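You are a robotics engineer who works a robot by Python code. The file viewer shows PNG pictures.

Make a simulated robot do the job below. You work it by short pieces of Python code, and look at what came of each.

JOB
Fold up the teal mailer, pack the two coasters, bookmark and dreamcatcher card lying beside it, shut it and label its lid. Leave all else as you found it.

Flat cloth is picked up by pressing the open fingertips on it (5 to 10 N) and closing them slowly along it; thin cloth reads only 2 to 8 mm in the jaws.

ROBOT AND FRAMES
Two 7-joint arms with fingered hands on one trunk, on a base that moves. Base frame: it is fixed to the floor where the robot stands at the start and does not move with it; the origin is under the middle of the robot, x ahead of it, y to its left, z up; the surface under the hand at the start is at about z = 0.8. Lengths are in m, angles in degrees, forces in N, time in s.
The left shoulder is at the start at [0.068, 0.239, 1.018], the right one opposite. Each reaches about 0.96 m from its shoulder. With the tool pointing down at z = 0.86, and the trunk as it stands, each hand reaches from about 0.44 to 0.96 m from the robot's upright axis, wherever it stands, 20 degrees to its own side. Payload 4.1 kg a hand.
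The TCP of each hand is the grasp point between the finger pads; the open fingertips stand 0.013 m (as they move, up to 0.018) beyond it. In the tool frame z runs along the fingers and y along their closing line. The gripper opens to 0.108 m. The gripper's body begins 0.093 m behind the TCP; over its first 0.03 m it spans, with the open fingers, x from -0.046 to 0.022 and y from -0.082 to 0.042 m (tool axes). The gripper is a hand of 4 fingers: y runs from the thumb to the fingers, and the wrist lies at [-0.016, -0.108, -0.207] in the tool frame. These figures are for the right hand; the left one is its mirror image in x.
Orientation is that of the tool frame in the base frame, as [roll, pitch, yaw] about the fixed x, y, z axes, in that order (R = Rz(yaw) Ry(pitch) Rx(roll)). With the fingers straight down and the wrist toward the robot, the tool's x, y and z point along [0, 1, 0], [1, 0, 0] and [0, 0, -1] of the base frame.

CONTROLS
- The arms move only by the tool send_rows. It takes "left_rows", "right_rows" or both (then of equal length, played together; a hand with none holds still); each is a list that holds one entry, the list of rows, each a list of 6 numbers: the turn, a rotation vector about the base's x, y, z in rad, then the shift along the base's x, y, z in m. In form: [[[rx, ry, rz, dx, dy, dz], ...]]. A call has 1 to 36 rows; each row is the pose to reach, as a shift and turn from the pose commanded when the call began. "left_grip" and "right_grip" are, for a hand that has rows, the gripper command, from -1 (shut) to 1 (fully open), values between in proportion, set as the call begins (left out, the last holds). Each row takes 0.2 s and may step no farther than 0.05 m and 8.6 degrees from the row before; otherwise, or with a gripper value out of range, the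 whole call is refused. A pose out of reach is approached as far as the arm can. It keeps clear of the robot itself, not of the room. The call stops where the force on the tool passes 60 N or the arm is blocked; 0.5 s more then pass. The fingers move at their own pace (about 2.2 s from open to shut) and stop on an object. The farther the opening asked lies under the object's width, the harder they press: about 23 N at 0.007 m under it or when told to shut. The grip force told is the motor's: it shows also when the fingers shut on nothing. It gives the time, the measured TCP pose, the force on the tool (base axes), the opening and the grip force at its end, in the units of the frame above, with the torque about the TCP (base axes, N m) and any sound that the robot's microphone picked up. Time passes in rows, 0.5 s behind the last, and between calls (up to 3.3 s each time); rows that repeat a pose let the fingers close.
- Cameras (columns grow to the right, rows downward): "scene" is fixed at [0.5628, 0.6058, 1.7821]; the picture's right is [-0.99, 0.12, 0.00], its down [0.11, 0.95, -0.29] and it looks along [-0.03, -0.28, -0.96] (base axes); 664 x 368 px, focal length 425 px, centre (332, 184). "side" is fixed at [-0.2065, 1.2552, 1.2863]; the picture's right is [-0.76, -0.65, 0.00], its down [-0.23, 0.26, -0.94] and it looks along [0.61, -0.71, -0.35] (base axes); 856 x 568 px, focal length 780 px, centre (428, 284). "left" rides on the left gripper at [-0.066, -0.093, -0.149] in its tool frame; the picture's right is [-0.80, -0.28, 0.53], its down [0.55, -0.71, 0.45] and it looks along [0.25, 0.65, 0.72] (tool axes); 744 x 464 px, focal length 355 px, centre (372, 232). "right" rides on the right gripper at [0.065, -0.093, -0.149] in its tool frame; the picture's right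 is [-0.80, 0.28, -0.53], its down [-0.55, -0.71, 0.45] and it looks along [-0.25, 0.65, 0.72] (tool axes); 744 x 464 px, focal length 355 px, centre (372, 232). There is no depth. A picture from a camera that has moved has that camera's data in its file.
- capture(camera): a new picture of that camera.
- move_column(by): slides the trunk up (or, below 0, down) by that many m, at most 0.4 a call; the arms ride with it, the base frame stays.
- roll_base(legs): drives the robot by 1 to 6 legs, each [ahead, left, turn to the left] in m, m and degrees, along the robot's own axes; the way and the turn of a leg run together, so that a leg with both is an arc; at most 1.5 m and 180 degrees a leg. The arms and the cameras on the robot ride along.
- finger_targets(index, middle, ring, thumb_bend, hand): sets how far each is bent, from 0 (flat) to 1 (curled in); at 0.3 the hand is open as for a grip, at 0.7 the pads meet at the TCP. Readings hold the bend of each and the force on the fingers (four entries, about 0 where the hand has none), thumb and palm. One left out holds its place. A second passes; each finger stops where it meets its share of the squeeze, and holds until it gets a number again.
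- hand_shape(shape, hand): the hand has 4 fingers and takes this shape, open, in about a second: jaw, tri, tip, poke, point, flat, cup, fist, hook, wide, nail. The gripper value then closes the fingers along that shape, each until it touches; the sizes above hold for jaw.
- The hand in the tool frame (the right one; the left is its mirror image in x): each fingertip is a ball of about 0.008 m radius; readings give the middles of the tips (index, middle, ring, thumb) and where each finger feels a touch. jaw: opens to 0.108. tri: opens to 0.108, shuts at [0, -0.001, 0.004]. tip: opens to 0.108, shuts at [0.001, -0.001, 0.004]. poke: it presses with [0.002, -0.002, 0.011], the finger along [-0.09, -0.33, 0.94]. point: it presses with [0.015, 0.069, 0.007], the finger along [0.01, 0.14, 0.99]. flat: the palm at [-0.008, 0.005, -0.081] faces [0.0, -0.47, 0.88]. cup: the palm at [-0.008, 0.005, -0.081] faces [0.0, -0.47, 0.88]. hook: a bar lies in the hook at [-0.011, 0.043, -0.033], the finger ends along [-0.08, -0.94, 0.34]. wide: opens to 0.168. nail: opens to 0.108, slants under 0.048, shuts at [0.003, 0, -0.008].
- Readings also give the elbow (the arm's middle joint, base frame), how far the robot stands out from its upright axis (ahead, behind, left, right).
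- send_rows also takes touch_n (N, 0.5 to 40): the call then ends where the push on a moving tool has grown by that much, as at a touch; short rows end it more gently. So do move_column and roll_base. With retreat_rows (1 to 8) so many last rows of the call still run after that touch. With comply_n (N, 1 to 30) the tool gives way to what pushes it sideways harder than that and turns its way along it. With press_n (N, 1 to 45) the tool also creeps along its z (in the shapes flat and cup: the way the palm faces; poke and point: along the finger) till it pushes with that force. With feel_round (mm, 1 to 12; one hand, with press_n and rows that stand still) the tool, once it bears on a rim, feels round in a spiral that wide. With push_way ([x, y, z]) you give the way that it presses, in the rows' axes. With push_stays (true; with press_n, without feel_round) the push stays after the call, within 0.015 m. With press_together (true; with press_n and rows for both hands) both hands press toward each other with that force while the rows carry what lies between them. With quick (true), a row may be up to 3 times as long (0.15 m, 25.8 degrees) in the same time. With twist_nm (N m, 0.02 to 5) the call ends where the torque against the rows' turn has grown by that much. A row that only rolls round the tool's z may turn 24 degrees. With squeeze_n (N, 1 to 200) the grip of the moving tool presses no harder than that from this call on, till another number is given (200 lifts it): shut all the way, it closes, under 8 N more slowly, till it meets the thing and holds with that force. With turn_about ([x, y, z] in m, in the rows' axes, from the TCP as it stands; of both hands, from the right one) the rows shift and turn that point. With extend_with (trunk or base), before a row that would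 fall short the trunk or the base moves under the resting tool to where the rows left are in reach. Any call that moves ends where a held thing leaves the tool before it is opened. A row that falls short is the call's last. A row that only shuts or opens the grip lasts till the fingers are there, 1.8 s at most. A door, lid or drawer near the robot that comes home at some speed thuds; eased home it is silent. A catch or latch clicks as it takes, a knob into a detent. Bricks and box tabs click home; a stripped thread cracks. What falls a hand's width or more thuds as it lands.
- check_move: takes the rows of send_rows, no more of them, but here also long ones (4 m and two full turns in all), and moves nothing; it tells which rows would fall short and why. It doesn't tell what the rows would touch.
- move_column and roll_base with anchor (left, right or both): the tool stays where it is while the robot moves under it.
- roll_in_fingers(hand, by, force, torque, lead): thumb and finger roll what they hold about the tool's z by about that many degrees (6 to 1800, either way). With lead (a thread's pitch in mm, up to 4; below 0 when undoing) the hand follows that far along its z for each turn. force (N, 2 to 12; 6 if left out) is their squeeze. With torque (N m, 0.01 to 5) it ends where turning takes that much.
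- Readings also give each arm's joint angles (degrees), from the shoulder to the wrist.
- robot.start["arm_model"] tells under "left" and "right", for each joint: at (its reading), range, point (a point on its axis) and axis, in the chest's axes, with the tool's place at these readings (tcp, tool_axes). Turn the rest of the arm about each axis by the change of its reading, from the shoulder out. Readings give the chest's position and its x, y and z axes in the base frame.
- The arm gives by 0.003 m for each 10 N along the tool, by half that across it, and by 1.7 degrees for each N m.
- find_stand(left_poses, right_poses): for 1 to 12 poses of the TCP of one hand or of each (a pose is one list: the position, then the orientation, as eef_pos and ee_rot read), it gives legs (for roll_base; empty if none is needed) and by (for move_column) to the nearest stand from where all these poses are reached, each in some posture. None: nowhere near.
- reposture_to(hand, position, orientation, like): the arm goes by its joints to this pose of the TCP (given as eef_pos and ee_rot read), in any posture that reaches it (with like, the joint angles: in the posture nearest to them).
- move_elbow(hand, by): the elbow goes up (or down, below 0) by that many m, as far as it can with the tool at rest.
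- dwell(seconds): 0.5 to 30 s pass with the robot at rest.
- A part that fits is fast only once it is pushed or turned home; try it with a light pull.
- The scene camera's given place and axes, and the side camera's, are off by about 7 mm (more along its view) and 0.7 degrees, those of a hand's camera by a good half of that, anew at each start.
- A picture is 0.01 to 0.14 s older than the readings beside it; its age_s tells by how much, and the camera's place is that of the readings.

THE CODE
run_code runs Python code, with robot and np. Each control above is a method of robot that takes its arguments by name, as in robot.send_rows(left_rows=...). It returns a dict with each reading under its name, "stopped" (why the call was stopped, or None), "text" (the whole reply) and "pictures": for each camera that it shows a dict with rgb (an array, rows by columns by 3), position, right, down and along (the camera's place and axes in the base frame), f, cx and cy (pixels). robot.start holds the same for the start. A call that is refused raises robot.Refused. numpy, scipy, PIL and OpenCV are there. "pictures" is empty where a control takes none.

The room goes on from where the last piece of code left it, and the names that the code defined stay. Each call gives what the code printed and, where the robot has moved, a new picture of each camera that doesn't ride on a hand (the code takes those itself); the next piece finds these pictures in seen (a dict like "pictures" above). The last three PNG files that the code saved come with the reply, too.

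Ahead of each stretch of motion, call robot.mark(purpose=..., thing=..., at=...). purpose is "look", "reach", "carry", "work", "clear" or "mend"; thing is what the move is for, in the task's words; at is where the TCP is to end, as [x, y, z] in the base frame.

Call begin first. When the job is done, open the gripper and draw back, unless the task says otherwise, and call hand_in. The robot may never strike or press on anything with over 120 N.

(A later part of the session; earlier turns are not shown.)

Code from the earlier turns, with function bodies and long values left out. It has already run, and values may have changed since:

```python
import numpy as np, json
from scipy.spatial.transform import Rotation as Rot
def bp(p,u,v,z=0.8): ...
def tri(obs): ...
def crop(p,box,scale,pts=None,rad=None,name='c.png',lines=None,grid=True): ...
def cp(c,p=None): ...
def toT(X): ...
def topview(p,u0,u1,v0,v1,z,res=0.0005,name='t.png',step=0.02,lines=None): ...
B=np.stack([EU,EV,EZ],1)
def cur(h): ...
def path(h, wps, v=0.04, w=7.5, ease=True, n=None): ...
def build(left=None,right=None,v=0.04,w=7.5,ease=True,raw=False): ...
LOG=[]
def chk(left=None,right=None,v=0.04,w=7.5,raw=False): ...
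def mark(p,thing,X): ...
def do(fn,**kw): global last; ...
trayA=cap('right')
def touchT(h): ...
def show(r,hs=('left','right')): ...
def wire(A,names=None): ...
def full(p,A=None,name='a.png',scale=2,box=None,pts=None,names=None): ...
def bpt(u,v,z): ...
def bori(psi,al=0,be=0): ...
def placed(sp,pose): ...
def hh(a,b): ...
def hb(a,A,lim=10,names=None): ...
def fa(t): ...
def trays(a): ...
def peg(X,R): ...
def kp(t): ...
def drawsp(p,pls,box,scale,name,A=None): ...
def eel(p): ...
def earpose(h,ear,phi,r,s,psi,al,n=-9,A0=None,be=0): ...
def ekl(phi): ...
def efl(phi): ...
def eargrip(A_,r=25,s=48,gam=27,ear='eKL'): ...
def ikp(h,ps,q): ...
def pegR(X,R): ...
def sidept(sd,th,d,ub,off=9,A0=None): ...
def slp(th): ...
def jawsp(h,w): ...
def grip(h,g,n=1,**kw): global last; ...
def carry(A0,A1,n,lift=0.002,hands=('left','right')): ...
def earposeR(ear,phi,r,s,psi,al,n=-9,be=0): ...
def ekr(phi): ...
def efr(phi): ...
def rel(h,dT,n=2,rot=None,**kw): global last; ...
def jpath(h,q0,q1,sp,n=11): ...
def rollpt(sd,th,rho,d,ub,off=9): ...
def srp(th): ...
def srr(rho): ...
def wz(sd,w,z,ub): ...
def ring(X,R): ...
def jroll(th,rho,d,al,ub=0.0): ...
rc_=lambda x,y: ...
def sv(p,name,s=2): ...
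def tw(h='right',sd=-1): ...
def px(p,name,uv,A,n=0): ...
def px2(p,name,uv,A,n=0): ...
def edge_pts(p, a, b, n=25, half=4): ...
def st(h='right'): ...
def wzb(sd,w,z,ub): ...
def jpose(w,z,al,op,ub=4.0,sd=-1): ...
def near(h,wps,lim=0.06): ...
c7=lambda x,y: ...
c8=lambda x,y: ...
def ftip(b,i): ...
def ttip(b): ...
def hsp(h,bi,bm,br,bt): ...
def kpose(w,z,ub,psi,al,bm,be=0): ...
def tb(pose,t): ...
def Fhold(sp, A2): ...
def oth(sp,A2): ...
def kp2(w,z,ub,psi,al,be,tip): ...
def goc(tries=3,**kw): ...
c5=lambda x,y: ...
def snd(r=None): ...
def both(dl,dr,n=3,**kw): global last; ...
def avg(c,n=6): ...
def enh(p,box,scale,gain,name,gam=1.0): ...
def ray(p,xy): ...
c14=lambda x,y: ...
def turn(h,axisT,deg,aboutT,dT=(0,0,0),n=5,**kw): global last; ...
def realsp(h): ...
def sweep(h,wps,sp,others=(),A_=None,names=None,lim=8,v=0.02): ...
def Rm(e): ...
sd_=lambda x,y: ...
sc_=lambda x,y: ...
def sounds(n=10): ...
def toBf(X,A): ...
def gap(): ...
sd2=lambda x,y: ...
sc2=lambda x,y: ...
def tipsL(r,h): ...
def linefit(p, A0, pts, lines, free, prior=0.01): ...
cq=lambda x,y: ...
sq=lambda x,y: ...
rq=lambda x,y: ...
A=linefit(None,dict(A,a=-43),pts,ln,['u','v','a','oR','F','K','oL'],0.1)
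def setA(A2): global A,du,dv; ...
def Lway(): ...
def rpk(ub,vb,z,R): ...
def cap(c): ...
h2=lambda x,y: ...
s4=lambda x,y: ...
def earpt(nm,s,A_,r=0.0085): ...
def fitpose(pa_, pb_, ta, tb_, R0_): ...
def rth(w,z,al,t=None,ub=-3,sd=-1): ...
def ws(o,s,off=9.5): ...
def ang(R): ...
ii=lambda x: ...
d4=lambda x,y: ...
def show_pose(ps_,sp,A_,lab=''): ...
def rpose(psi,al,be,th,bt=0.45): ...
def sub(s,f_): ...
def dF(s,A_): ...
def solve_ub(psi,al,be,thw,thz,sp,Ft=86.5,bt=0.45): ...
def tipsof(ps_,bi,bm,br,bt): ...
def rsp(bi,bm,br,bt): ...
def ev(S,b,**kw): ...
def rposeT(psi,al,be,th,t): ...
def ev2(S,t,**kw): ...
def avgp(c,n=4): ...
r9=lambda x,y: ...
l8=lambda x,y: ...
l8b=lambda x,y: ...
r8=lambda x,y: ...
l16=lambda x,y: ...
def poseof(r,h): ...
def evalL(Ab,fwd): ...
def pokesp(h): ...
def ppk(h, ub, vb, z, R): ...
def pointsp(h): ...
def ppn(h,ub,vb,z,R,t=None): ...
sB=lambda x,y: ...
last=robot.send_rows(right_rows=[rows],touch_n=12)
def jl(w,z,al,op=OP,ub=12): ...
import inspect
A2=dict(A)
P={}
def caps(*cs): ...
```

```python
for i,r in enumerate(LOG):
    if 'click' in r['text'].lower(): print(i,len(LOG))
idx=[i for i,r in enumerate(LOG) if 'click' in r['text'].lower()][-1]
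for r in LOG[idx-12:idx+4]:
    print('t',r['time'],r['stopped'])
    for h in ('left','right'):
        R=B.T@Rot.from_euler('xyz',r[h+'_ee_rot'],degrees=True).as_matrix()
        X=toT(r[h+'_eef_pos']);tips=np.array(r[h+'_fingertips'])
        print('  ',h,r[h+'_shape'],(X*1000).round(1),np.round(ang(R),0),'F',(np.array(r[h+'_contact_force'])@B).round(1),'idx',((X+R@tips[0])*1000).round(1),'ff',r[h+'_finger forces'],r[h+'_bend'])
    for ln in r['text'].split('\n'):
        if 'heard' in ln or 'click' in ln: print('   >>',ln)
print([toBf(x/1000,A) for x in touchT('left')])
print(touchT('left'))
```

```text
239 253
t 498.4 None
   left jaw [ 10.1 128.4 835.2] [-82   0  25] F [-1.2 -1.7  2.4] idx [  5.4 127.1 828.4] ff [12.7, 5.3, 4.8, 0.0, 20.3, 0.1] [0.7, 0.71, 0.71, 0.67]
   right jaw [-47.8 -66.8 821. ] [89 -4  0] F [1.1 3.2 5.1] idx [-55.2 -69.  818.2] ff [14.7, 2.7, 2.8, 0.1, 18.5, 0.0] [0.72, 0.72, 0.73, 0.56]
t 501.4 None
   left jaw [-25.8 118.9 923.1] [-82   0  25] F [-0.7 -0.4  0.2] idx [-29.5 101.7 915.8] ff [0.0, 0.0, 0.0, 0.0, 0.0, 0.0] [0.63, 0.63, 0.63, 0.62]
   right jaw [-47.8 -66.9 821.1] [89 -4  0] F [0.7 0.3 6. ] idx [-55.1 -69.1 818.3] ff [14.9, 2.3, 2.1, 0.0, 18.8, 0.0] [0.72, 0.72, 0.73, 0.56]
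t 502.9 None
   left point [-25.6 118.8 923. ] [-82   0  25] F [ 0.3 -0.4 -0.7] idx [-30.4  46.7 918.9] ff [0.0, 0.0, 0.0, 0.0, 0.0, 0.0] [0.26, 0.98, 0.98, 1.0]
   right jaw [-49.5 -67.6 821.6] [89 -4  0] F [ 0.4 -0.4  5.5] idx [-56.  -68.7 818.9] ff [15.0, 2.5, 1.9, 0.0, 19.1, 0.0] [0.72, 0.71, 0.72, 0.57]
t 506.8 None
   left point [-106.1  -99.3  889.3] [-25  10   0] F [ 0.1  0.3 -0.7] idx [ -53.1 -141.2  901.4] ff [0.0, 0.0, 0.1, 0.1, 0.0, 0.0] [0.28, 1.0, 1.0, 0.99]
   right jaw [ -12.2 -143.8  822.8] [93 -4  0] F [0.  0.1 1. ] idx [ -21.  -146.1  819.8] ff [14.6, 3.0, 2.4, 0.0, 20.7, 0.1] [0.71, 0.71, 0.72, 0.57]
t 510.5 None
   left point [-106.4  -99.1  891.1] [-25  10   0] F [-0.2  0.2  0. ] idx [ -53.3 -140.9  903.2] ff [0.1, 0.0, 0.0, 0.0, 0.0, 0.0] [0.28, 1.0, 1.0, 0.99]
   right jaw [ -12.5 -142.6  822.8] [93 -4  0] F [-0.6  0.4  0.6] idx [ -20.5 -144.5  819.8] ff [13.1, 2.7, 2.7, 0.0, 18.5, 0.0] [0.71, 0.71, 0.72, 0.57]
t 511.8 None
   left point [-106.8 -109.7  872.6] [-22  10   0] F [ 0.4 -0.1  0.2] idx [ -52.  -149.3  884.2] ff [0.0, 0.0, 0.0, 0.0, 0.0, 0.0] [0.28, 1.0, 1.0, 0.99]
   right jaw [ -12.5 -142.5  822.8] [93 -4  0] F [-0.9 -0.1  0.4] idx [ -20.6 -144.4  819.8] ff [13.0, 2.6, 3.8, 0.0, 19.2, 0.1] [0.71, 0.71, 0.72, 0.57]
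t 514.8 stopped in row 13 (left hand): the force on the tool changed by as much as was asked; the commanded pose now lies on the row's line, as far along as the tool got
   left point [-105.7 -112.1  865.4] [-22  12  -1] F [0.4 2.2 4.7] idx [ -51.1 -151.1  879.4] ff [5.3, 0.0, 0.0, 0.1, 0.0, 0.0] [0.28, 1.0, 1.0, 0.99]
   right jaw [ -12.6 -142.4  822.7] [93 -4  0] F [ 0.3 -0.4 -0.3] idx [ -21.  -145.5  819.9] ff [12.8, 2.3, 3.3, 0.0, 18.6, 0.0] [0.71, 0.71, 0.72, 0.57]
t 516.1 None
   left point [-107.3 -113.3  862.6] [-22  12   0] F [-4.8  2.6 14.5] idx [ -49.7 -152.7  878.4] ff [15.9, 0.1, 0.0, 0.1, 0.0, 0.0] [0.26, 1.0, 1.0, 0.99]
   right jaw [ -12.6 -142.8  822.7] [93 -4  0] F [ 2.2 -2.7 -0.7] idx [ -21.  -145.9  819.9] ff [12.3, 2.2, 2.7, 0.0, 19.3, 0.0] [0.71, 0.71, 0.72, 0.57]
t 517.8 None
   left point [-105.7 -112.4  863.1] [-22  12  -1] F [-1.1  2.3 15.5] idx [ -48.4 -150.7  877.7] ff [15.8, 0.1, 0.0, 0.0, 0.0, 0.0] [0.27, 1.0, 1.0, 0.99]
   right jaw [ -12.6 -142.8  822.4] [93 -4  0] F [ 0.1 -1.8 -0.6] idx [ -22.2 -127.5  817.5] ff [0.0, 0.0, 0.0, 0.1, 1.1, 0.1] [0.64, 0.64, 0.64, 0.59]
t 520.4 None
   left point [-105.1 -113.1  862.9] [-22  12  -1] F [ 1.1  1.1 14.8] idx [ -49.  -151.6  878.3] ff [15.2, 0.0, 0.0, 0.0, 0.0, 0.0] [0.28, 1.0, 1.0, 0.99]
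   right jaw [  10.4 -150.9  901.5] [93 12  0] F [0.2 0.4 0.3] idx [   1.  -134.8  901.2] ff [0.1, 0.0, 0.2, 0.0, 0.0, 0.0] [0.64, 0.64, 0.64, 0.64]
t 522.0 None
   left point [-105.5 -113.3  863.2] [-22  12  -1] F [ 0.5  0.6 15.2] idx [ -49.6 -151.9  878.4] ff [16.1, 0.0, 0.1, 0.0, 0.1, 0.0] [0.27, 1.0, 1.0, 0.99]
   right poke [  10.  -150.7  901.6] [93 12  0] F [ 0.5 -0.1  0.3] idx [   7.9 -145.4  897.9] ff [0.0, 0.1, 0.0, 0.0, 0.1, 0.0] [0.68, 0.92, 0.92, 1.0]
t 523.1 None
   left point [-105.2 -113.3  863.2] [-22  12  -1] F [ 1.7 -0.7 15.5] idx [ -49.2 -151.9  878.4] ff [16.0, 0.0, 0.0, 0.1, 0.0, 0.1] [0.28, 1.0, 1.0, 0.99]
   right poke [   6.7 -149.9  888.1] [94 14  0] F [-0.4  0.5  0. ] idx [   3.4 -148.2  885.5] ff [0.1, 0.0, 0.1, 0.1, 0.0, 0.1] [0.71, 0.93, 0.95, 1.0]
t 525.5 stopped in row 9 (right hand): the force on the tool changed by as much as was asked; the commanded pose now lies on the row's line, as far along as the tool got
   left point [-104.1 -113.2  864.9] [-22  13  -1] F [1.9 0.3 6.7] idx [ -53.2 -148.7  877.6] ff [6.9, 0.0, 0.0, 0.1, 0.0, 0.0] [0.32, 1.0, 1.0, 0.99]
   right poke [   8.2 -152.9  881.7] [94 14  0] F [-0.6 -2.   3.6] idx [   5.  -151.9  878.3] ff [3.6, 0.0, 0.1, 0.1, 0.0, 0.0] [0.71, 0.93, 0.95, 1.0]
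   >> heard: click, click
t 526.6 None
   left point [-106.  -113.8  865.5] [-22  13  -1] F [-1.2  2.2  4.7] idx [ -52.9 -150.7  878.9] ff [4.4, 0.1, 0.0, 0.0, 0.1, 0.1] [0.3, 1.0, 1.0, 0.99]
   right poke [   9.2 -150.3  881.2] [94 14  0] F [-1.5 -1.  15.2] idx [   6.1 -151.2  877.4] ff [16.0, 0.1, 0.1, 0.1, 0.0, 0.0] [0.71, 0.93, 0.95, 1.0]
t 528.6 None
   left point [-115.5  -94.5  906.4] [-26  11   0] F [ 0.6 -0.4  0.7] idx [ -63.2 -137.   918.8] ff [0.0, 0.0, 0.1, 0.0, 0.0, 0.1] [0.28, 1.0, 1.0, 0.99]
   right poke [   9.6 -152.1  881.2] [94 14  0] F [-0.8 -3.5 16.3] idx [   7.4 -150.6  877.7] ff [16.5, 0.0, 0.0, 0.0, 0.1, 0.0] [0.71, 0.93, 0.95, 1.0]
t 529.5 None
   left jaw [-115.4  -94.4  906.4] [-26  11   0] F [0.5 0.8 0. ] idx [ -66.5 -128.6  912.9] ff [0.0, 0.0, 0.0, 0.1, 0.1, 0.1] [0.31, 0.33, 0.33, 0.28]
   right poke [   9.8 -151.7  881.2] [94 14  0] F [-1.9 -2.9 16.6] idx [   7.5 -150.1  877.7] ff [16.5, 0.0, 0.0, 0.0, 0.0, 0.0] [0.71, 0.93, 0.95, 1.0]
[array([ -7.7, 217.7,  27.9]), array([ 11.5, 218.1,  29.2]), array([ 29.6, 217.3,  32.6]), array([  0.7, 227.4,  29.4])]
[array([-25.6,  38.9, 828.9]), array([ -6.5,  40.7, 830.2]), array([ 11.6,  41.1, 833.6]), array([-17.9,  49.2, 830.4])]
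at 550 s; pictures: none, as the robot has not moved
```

```python
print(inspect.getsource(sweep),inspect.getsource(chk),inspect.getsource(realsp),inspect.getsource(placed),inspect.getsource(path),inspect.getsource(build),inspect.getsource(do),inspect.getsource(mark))
TPR=np.array([0.0148,0.0708,-0.0023])
sl=realsp('left')
for psi in (15,25,35):
  for al in (5,10):
    for ub in (-56,-50,-44):
        pp=ppn('right',ub,107,77.5,bori(psi,al),TPR)
        s=placed(pointsp('right'),*pp) if len(inspect.signature(placed).parameters)==3 else placed(pointsp('right'),pp)
        print(psi,al,ub,(pp[0]*1000).round(),hh(s,sl),hb(s,A,6))
```

```text
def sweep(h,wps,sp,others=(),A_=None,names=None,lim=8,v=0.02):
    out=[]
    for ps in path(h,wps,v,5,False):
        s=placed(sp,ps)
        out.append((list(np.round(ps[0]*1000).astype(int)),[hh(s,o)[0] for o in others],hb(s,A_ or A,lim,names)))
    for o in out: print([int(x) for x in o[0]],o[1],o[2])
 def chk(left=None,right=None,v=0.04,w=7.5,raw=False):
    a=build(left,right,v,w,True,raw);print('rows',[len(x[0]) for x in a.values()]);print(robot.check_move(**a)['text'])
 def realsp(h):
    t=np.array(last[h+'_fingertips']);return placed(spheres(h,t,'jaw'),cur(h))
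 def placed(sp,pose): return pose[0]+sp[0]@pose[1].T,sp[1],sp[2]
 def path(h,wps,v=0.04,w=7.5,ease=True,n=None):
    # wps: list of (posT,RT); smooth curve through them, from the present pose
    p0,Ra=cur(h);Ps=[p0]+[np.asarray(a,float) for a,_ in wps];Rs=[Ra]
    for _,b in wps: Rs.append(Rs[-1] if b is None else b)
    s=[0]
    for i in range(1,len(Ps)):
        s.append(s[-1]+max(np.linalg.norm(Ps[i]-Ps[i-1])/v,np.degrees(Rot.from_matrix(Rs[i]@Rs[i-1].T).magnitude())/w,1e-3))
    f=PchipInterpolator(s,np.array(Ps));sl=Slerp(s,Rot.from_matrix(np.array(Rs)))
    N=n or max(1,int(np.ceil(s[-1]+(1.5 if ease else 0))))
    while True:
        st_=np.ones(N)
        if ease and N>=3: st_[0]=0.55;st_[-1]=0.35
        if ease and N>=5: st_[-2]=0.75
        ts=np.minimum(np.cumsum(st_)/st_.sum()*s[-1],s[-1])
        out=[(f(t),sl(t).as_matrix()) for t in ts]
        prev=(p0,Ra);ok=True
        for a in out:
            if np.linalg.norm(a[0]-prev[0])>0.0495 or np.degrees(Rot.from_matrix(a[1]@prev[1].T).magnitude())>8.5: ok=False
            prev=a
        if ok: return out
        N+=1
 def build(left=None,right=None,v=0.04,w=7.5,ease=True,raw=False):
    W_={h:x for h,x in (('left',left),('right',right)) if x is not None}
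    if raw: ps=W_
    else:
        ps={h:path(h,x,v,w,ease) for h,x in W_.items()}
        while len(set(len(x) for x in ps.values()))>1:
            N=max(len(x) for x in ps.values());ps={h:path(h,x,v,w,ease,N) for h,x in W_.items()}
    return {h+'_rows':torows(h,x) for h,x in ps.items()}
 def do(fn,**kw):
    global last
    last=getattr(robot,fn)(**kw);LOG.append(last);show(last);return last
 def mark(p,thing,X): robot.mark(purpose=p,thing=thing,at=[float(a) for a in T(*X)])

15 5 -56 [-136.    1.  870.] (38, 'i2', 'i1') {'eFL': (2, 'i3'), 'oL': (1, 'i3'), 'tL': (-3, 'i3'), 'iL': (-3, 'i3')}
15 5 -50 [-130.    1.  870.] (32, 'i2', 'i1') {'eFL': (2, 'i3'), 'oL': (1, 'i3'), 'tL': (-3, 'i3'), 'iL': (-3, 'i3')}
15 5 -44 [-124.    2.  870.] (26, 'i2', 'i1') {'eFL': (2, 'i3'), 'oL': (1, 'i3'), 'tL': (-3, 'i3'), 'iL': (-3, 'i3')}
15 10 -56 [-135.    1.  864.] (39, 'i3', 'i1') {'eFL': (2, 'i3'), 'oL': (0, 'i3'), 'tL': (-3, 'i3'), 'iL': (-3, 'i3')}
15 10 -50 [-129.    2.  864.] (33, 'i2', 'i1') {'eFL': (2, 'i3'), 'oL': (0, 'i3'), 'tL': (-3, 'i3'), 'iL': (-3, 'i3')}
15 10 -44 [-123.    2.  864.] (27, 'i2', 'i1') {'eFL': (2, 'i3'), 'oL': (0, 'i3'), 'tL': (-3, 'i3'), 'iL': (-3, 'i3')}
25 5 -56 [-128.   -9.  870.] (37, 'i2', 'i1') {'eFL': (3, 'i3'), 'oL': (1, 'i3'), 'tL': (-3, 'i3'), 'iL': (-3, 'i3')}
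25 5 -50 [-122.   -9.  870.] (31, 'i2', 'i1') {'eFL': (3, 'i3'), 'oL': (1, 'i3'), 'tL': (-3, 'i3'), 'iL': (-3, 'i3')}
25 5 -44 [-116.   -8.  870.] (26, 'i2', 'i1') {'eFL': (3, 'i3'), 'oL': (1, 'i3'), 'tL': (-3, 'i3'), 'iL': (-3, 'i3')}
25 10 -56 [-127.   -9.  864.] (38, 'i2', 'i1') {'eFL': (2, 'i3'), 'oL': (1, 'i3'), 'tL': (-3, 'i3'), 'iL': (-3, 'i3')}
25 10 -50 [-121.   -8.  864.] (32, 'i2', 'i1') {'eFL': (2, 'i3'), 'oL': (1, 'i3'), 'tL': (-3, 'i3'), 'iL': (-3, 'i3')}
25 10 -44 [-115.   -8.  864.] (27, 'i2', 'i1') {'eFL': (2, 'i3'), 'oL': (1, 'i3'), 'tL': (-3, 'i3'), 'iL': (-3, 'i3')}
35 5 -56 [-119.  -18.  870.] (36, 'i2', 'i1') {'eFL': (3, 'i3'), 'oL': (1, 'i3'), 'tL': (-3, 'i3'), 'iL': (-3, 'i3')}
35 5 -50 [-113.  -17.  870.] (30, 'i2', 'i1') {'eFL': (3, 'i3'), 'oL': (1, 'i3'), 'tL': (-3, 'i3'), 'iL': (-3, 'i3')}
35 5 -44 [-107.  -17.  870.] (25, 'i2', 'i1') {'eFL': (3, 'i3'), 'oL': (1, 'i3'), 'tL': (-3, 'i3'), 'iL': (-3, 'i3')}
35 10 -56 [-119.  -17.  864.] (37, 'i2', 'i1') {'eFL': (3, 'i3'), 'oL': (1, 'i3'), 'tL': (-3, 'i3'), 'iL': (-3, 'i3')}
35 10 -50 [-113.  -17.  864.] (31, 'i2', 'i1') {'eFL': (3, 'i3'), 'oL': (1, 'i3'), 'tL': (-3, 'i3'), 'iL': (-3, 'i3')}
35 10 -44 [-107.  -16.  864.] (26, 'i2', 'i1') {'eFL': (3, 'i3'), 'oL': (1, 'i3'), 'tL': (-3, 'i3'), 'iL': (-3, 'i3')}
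at 550 s; pictures: none, as the robot has not moved
```

```python
X0,R0_=cur('right')
UB=-39
pf=ppn('right',UB,107,77.5,bori(25,10),TPR)
hi=(pf[0]+[0,-0.004,0.035],pf[1])
w1=(X0+[-0.005,0.0,0.045],bori(84,11))
w2=(X0+[-0.045,0.012,0.088],bori(58,10))
sweep('right',[w1,w2,hi],pokesp('right'),[sl],lim=12)
chk(right=[w1,w2,hi,pf])
print(hh(placed(pointsp('right'),pf),sl),hh(placed(pointsp('right'),hi),sl))
```

```text
[1, -71, 834] [43] {}
[-1, -71, 852] [46] {}
[-5, -71, 864] [48] {}
[-10, -70, 876] [49] {}
[-18, -68, 886] [49] {}
[-26, -65, 894] [50] {}
[-35, -62, 899] [50] {}
[-43, -59, 901] [50] {}
[-51, -55, 901] [48] {}
[-60, -50, 901] [46] {}
[-70, -44, 901] [45] {}
[-79, -37, 900] [44] {}
[-89, -29, 900] [44] {}
[-100, -21, 900] [46] {}
[-111, -11, 899] [50] {}
rows [12]
every row is in reach
right fingertips at the last pose, as now bent (base frame): [[0.352, 0.407, 0.857], [0.358, 0.394, 0.908], [0.367, 0.378, 0.915], [0.348, 0.405, 0.901]]
(22, 'i2', 'i1') (16, 'i3', 'palm')
at 550 s; pictures: scene, side
```

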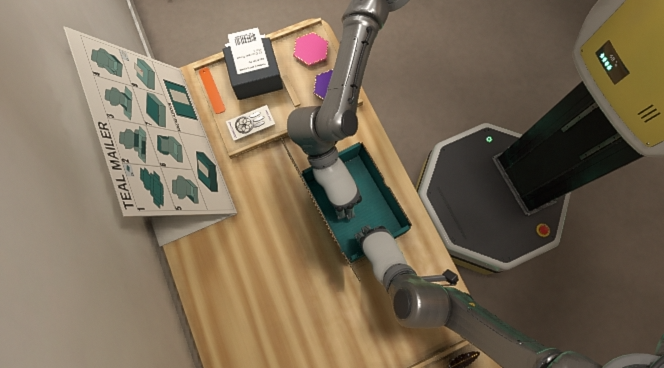

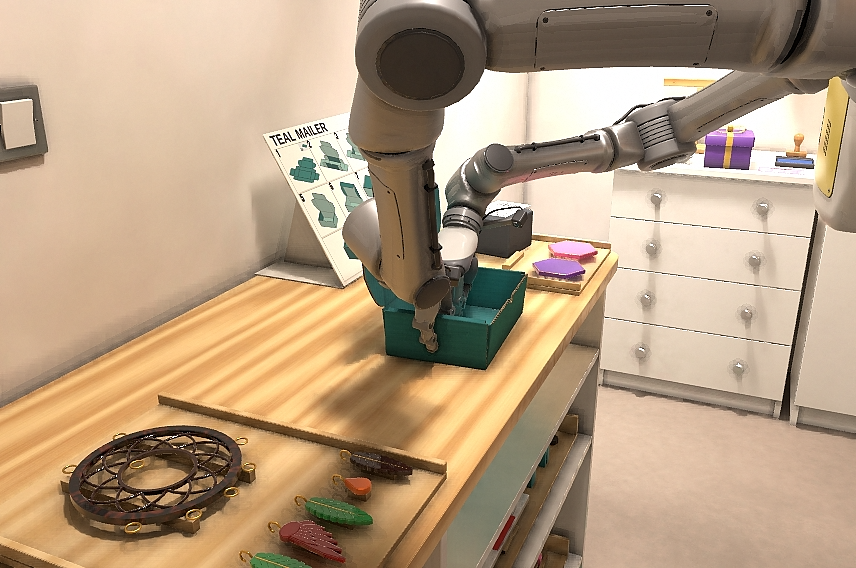

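```python
hi=(pf[0]+[-0.007,-0.008,0.030],pf[1])
print(hh(placed(pointsp('right'),hi),sl),hb(placed(pointsp('right'),hi),A,25),hb(placed(pokesp('right'),hi),A,25))
mark('reach','teal mailer: top strip of the left wall',pf[0])
goc(right=[w1,w2,hi])
do('hand_shape',shape='point',hand='right')
caps()
print(last['right_fingertips'],toBf(cur('right')[0]+cur('right')[1]@np.array(last['right_fingertips'][0]),A))
full(P['left'],A,'a.png',2,names=['oL','tL','F','base'])
full(P['right'],A,'b.png',2,names=['oL','tL','F','base'])
```

```text
(23, 'i3', 'palm') {} {'F': (24, 'i3')}
t 553.2 stopped: None
  left T [-14.   46.2 831.7] rot [173.0, 0.2, 20.6] F [-0.2 -1.1  8.1] w 0.0146 ff [10.4, 4.8, 2.8, 0.0, 17.5, 0.0] q [85.7, 41.3, -127.8, 96.2, 36.6, 12.9, 38.9]
     touch T [[-23.2, 38.2, 830.2], [-4.6, 39.3, 830.5], [13.4, 40.7, 833.8], [-15.3, 47.7, 831.2]]
  right T [-117.8  -18.7  889. ] rot [170.3, -0.3, 135.9] F [0.5 0.6 0. ] w 0.0 ff [0.0, 0.0, 0.1, 0.0, 0.0, 0.1] q [21.5, 27.2, -57.7, 131.1, 1.4, -80.9, 45.3]
t 554.8 stopped: None
  left T [-14.3  47.8 831.2] rot [173.0, 0.3, 20.6] F [1.8 1.9 7.9] w 0.0133 ff [10.1, 4.6, 2.1, 0.0, 17.6, 0.0] q [85.7, 41.3, -127.9, 96.1, 36.7, 13.1, 39.0]
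     touch T [[-21.8, 39.7, 829.1], [-3.9, 41.4, 830.1], [12.6, 43.1, 833.5], [-15.4, 49.4, 830.2]]
  right T [-117.7  -20.1  888.3] rot [170.2, -0.1, 136.1] F [ 0.6 -0.1 -0.1] w 0.0 ff [0.0, 0.0, 0.0, 0.0, 0.0, 0.0] q [21.3, 27.2, -57.8, 131.1, 1.1, -80.5, 45.1]
[[0.0149, 0.0704, -0.0013], [-0.0114, -0.0094, -0.0538], [-0.0264, -0.0116, -0.0617], [0.0113, 0.0369, -0.0302]] [-47.4 208.2 100.6]
at 555 s; pictures: scene, side, a.png, b.png
```

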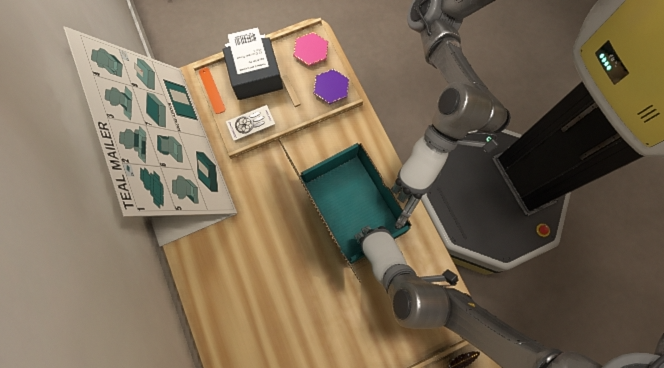

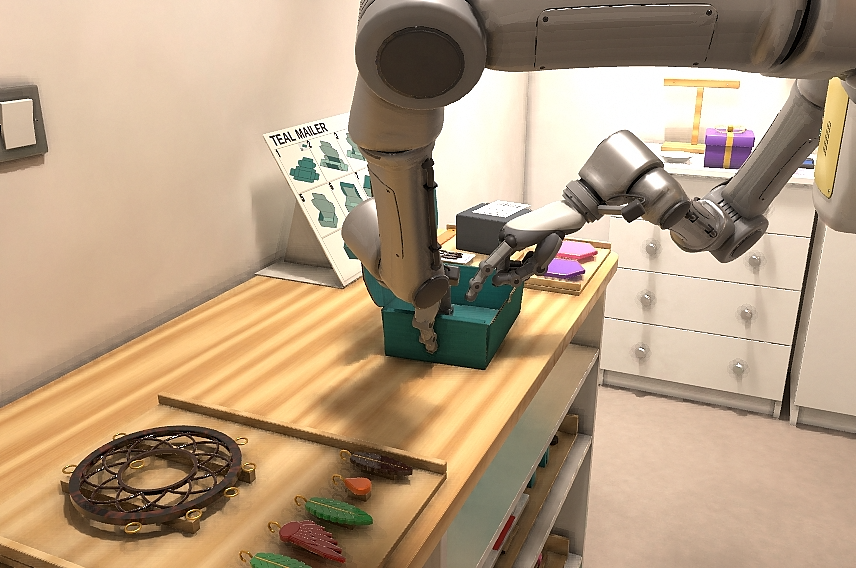

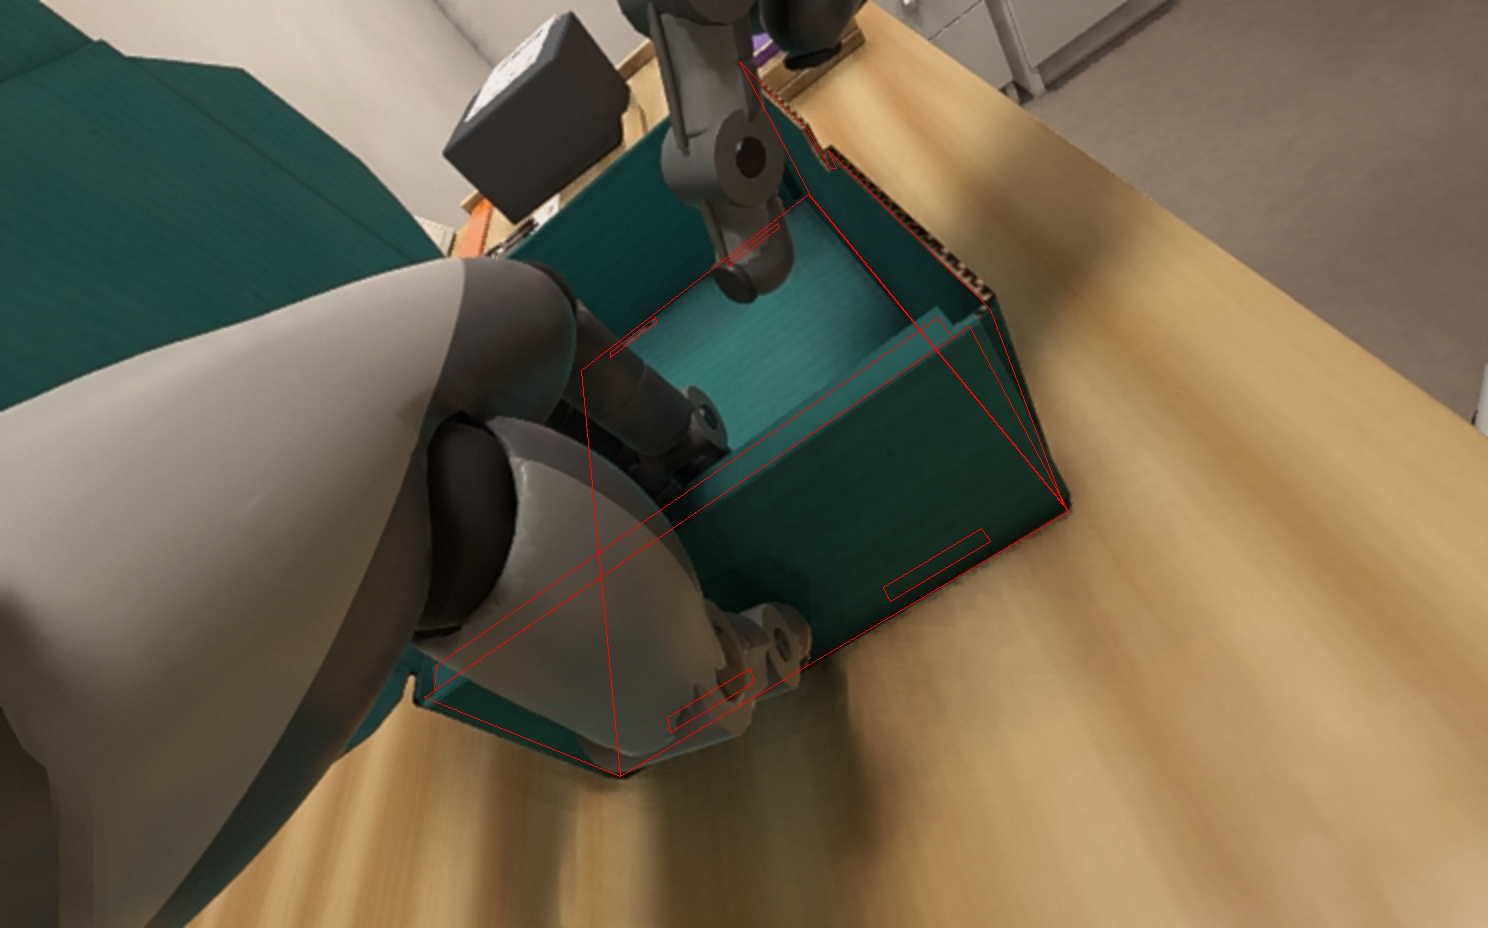

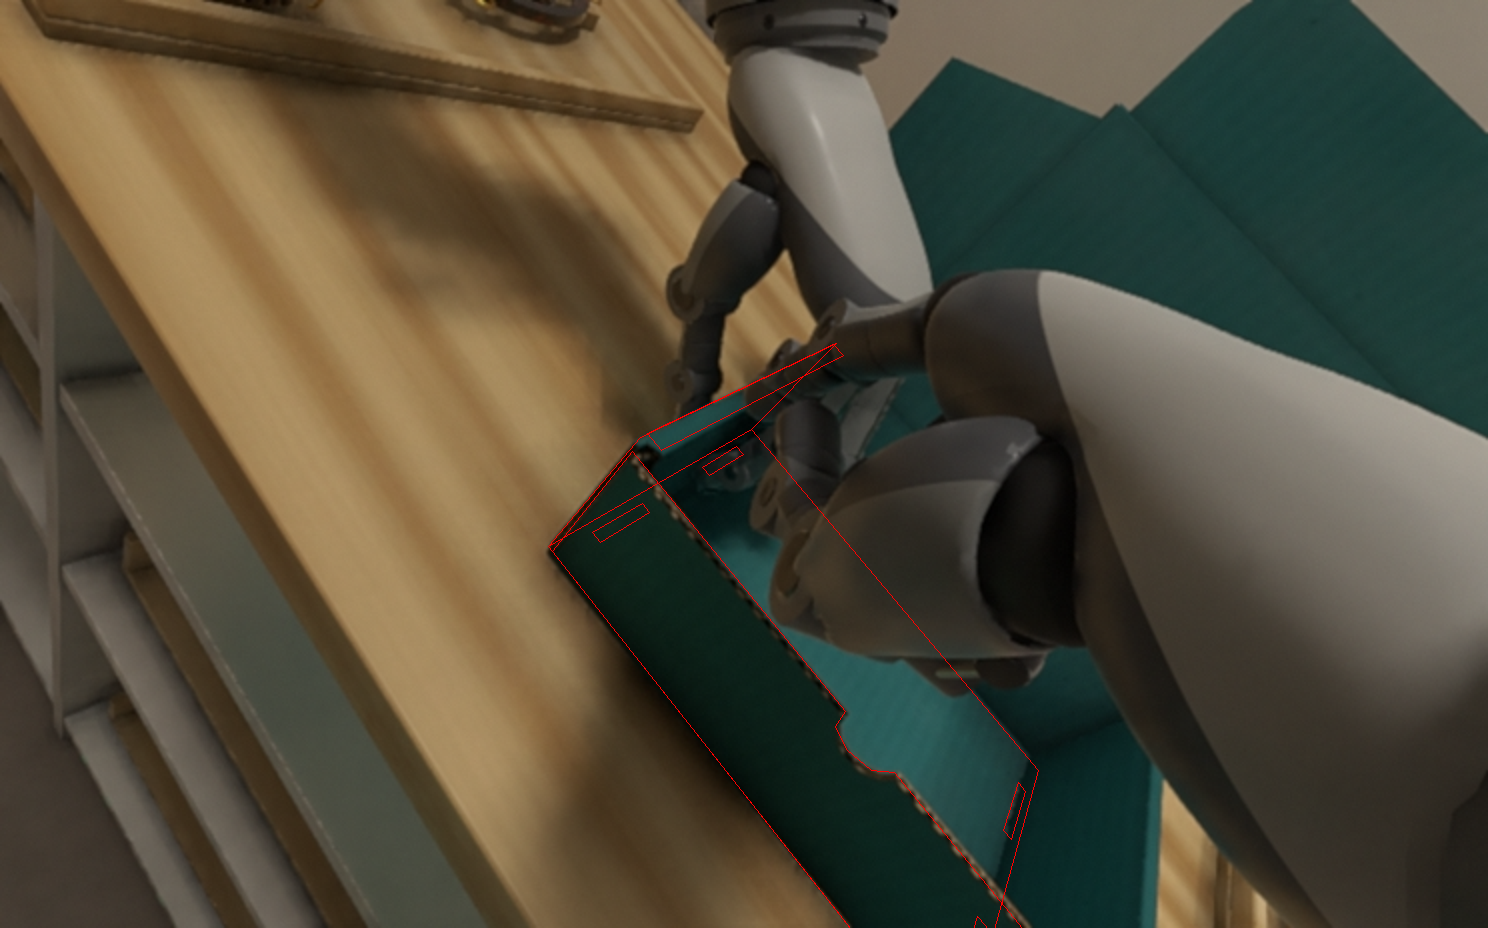

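```python
tp=np.array([0.0149,0.0704,-0.0013])
p1=ppn('right',UB,107,86,bori(25,10),tp)
goc(right=[p1],v=0.03)
X,R=cur('right');print(toBf(X+R@np.array(last['right_fingertips'][0]),A))
mark('work','teal mailer: press the left wall\'s tabs into their slots',pf[0])
e=bpt(UB/1000,0.107,0.887)-(X+R@np.array(last['right_fingertips'][0]));e[2]=-0.022
rel('right',e,n=7,touch_n=12)
X,R=cur('right');print(toBf(X+R@np.array(last['right_fingertips'][0]),A))
caps('left','right')
full(P['left'],A,'a.png',2,names=['oL','tL','F','base'])
```

```text
t 556.0 stopped: None
  left T [-14.3  47.8 831. ] rot [173.0, 0.3, 20.6] F [2.7 0.9 7.1] w 0.0142 ff [10.1, 5.2, 2.1, 0.0, 17.9, 0.0] q [85.7, 41.3, -127.9, 96.1, 36.6, 13.0, 38.9]
     touch T [[-21.8, 39.5, 829.5], [-4.7, 41.7, 830.0], [12.6, 43.4, 833.9], [-15.4, 49.5, 830.1]]
  right T [-112.    -7.   873.2] rot [170.4, -0.1, 135.6] F [ 0.4  0.3 -0.4] w 0.0 ff [0.0, 0.0, 0.0, 0.1, 0.0, 0.0] q [21.4, 25.3, -58.7, 127.3, -0.4, -78.8, 45.5]
[-42.5 219.6  84.4]
t 557.9 stopped: stopped in row 7 (right hand): the force on the tool changed by as much as was asked; the commanded pose now lies on the row's line, as far along as the tool got
  left T [-14.2  47.7 831.3] rot [173.1, 0.3, 20.5] F [-1.1 -0.5  3.1] w 0.0133 ff [10.0, 5.3, 2.1, 0.0, 16.6, 0.0] q [85.9, 41.1, -128.2, 95.9, 36.7, 13.4, 39.1]
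     touch T [[-22.1, 39.8, 829.3], [-4.9, 41.9, 832.0], [13.4, 42.6, 834.0], [-14.5, 48.9, 830.5]]
  right T [-109.2   -3.9  865.1] rot [168.9, -0.1, 136.0] F [0.3 0.2 3. ] w 0.1037 ff [4.0, 0.0, 0.1, 0.0, 0.1, 0.0] q [20.2, 25.3, -58.9, 125.9, -2.2, -75.5, 45.3]
     touch T [[-58.2, 40.1, 872.7], None, None, None]
[-40.2 222.4  78.5]
at 558 s; pictures: scene, side, a.png
```

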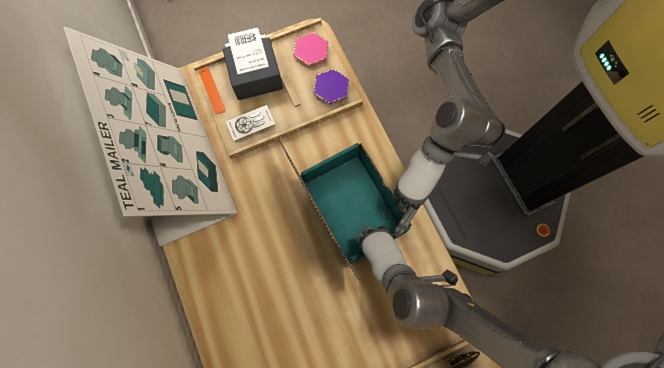

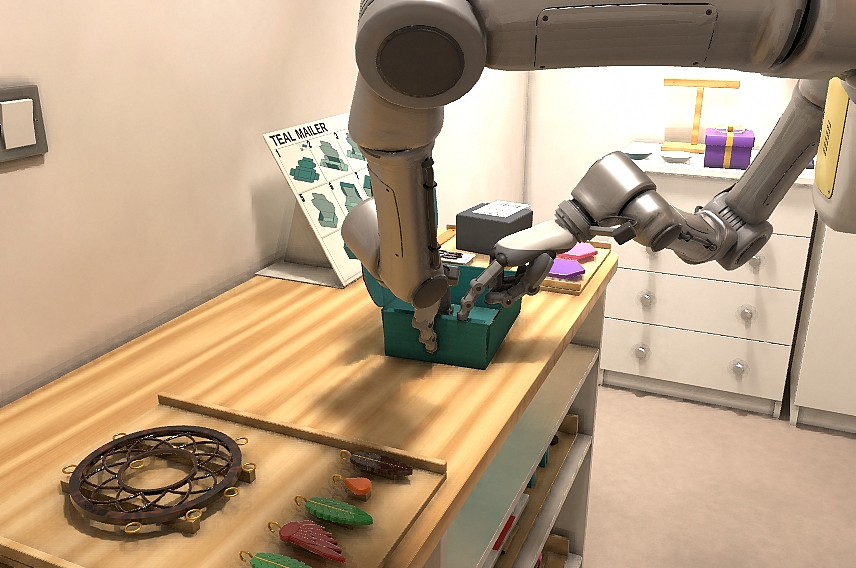

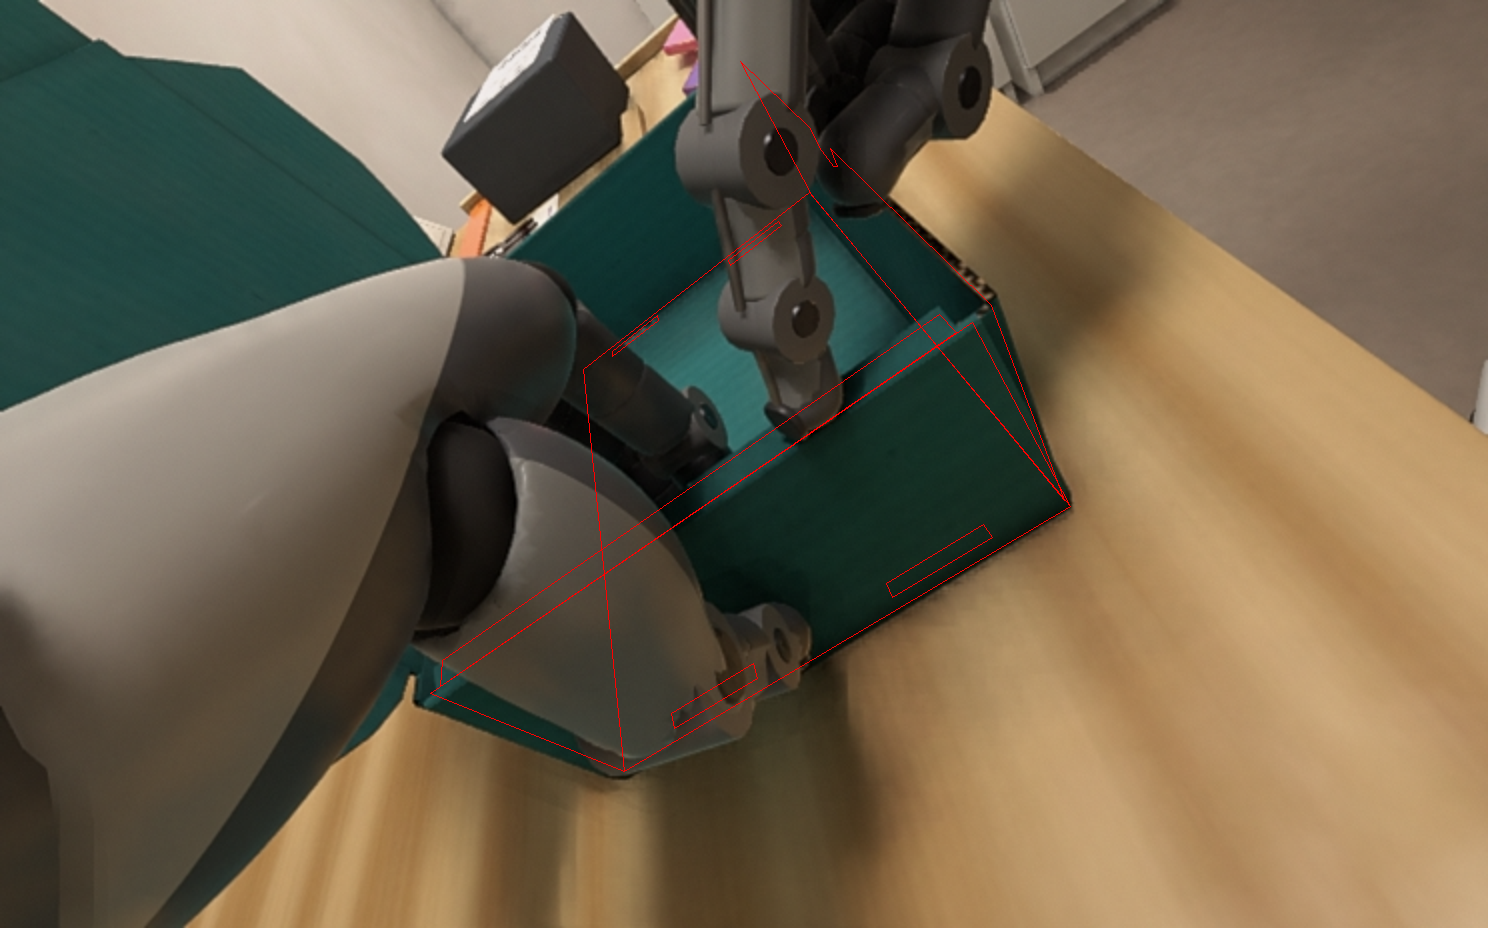

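```python
def rows_T(ds): return [[[0,0,0]+[float(x) for x in B@np.asarray(d,float)] for d in ds]]
ds=[(-0.0005,-0.003,0.0005)]+[(-0.0005-0.0003*k,-0.003-0.0003*k,-0.004*k) for k in range(1,8)]
last=robot.send_rows(right_rows=rows_T(ds),touch_n=27);LOG.append(last);show(last)
X,R=cur('right');print(toBf(X+R@np.array(last['right_fingertips'][0]),A))
caps('left','right')
full(P['left'],A,'a.png',2,names=['oL','tL','F','base'])
```

```text
t 560.3 stopped: stopped in row 8 (right hand): the force on the tool changed by as much as was asked; the commanded pose now lies on the row's line, as far along as the tool got
  left T [-14.1  47.6 830.9] rot [173.0, 0.3, 20.5] F [-0.7 -2.5  1.9] w 0.0138 ff [10.6, 5.7, 2.6, 0.0, 17.0, 0.1] q [85.9, 41.0, -128.2, 95.8, 36.7, 13.5, 39.1]
     touch T [[-21.7, 39.6, 828.2], [-4.7, 40.5, 830.2], [13.9, 42.3, 833.2], [-15.7, 49.3, 829.9]]
  right T [-108.5   -5.   859.8] rot [163.6, -1.1, 136.6] F [ 3.8  2.9 10.3] w 0.1037 ff [12.0, 0.0, 0.1, 0.0, 0.0, 0.0] q [16.2, 26.4, -58.7, 125.0, -7.5, -67.0, 45.5]
     touch T [[-60.0, 37.0, 873.3], None, None, None]
  >> heard: click, click
[-41.8 219.4  76.5]
at 560 s; pictures: scene, side, a.png
```

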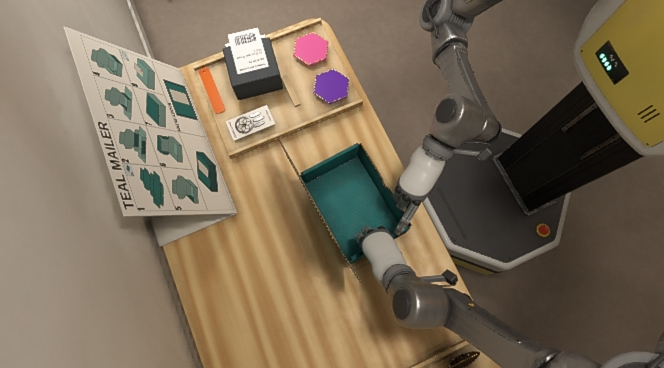

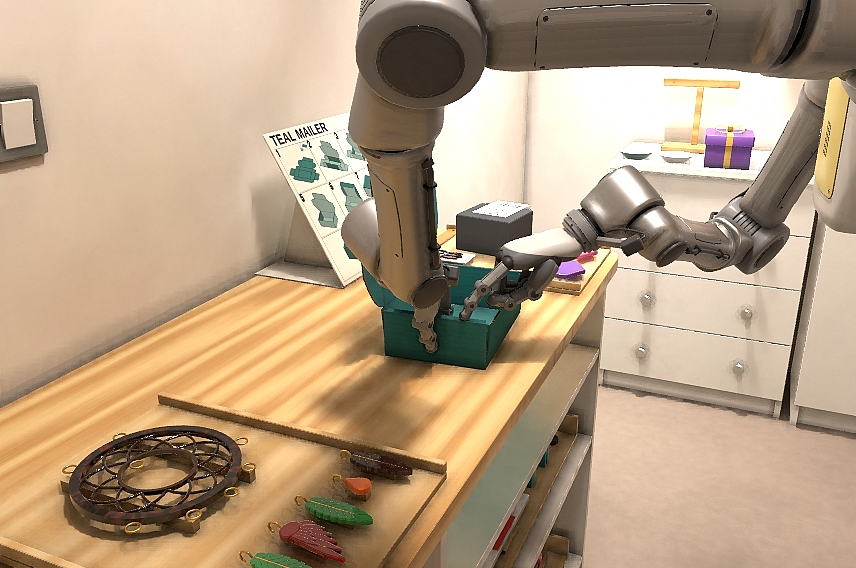

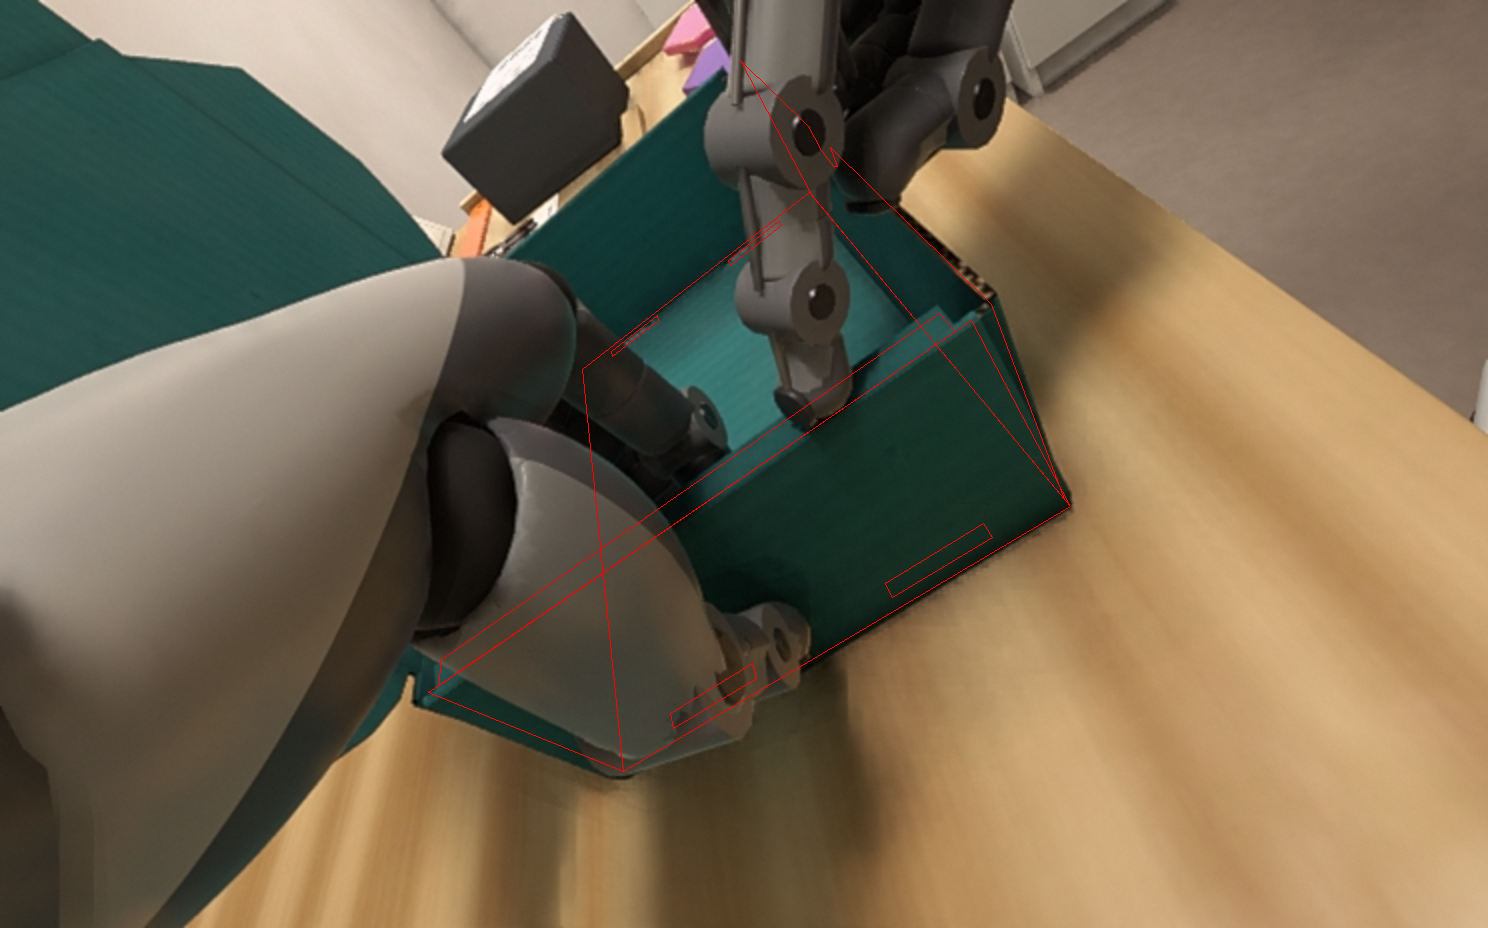

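```python
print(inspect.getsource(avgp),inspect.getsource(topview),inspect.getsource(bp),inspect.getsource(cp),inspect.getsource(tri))
ps_=avgp('scene',8);pd_=avgp('side',8)
enh(ps_,(185,5,385,165),6,1.0,'a.png')
enh(pd_,(420,190,630,310),6,1.0,'b.png')
sv(trayA,'c.png',2)
```

```text
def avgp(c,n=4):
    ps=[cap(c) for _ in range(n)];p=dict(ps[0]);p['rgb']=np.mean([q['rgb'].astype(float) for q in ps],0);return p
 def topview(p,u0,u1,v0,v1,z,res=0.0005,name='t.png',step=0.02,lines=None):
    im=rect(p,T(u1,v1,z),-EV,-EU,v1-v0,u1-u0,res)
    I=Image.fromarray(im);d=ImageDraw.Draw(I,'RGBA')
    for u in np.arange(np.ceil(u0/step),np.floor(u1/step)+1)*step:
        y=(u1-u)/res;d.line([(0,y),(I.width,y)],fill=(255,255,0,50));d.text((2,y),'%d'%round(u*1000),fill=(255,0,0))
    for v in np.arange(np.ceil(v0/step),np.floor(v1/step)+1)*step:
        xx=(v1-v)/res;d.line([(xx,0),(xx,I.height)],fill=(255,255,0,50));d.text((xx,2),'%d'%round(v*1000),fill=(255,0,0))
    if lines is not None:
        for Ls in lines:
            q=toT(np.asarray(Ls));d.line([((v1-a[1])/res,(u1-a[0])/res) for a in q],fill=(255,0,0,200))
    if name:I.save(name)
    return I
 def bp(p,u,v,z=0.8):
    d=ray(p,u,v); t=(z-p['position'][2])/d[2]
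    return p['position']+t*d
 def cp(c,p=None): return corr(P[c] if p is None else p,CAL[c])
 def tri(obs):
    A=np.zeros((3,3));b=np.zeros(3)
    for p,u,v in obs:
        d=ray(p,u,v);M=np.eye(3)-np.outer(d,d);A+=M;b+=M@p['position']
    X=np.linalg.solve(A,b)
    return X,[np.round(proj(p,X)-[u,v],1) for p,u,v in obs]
at 560 s; pictures: a.png, b.png, c.png
```

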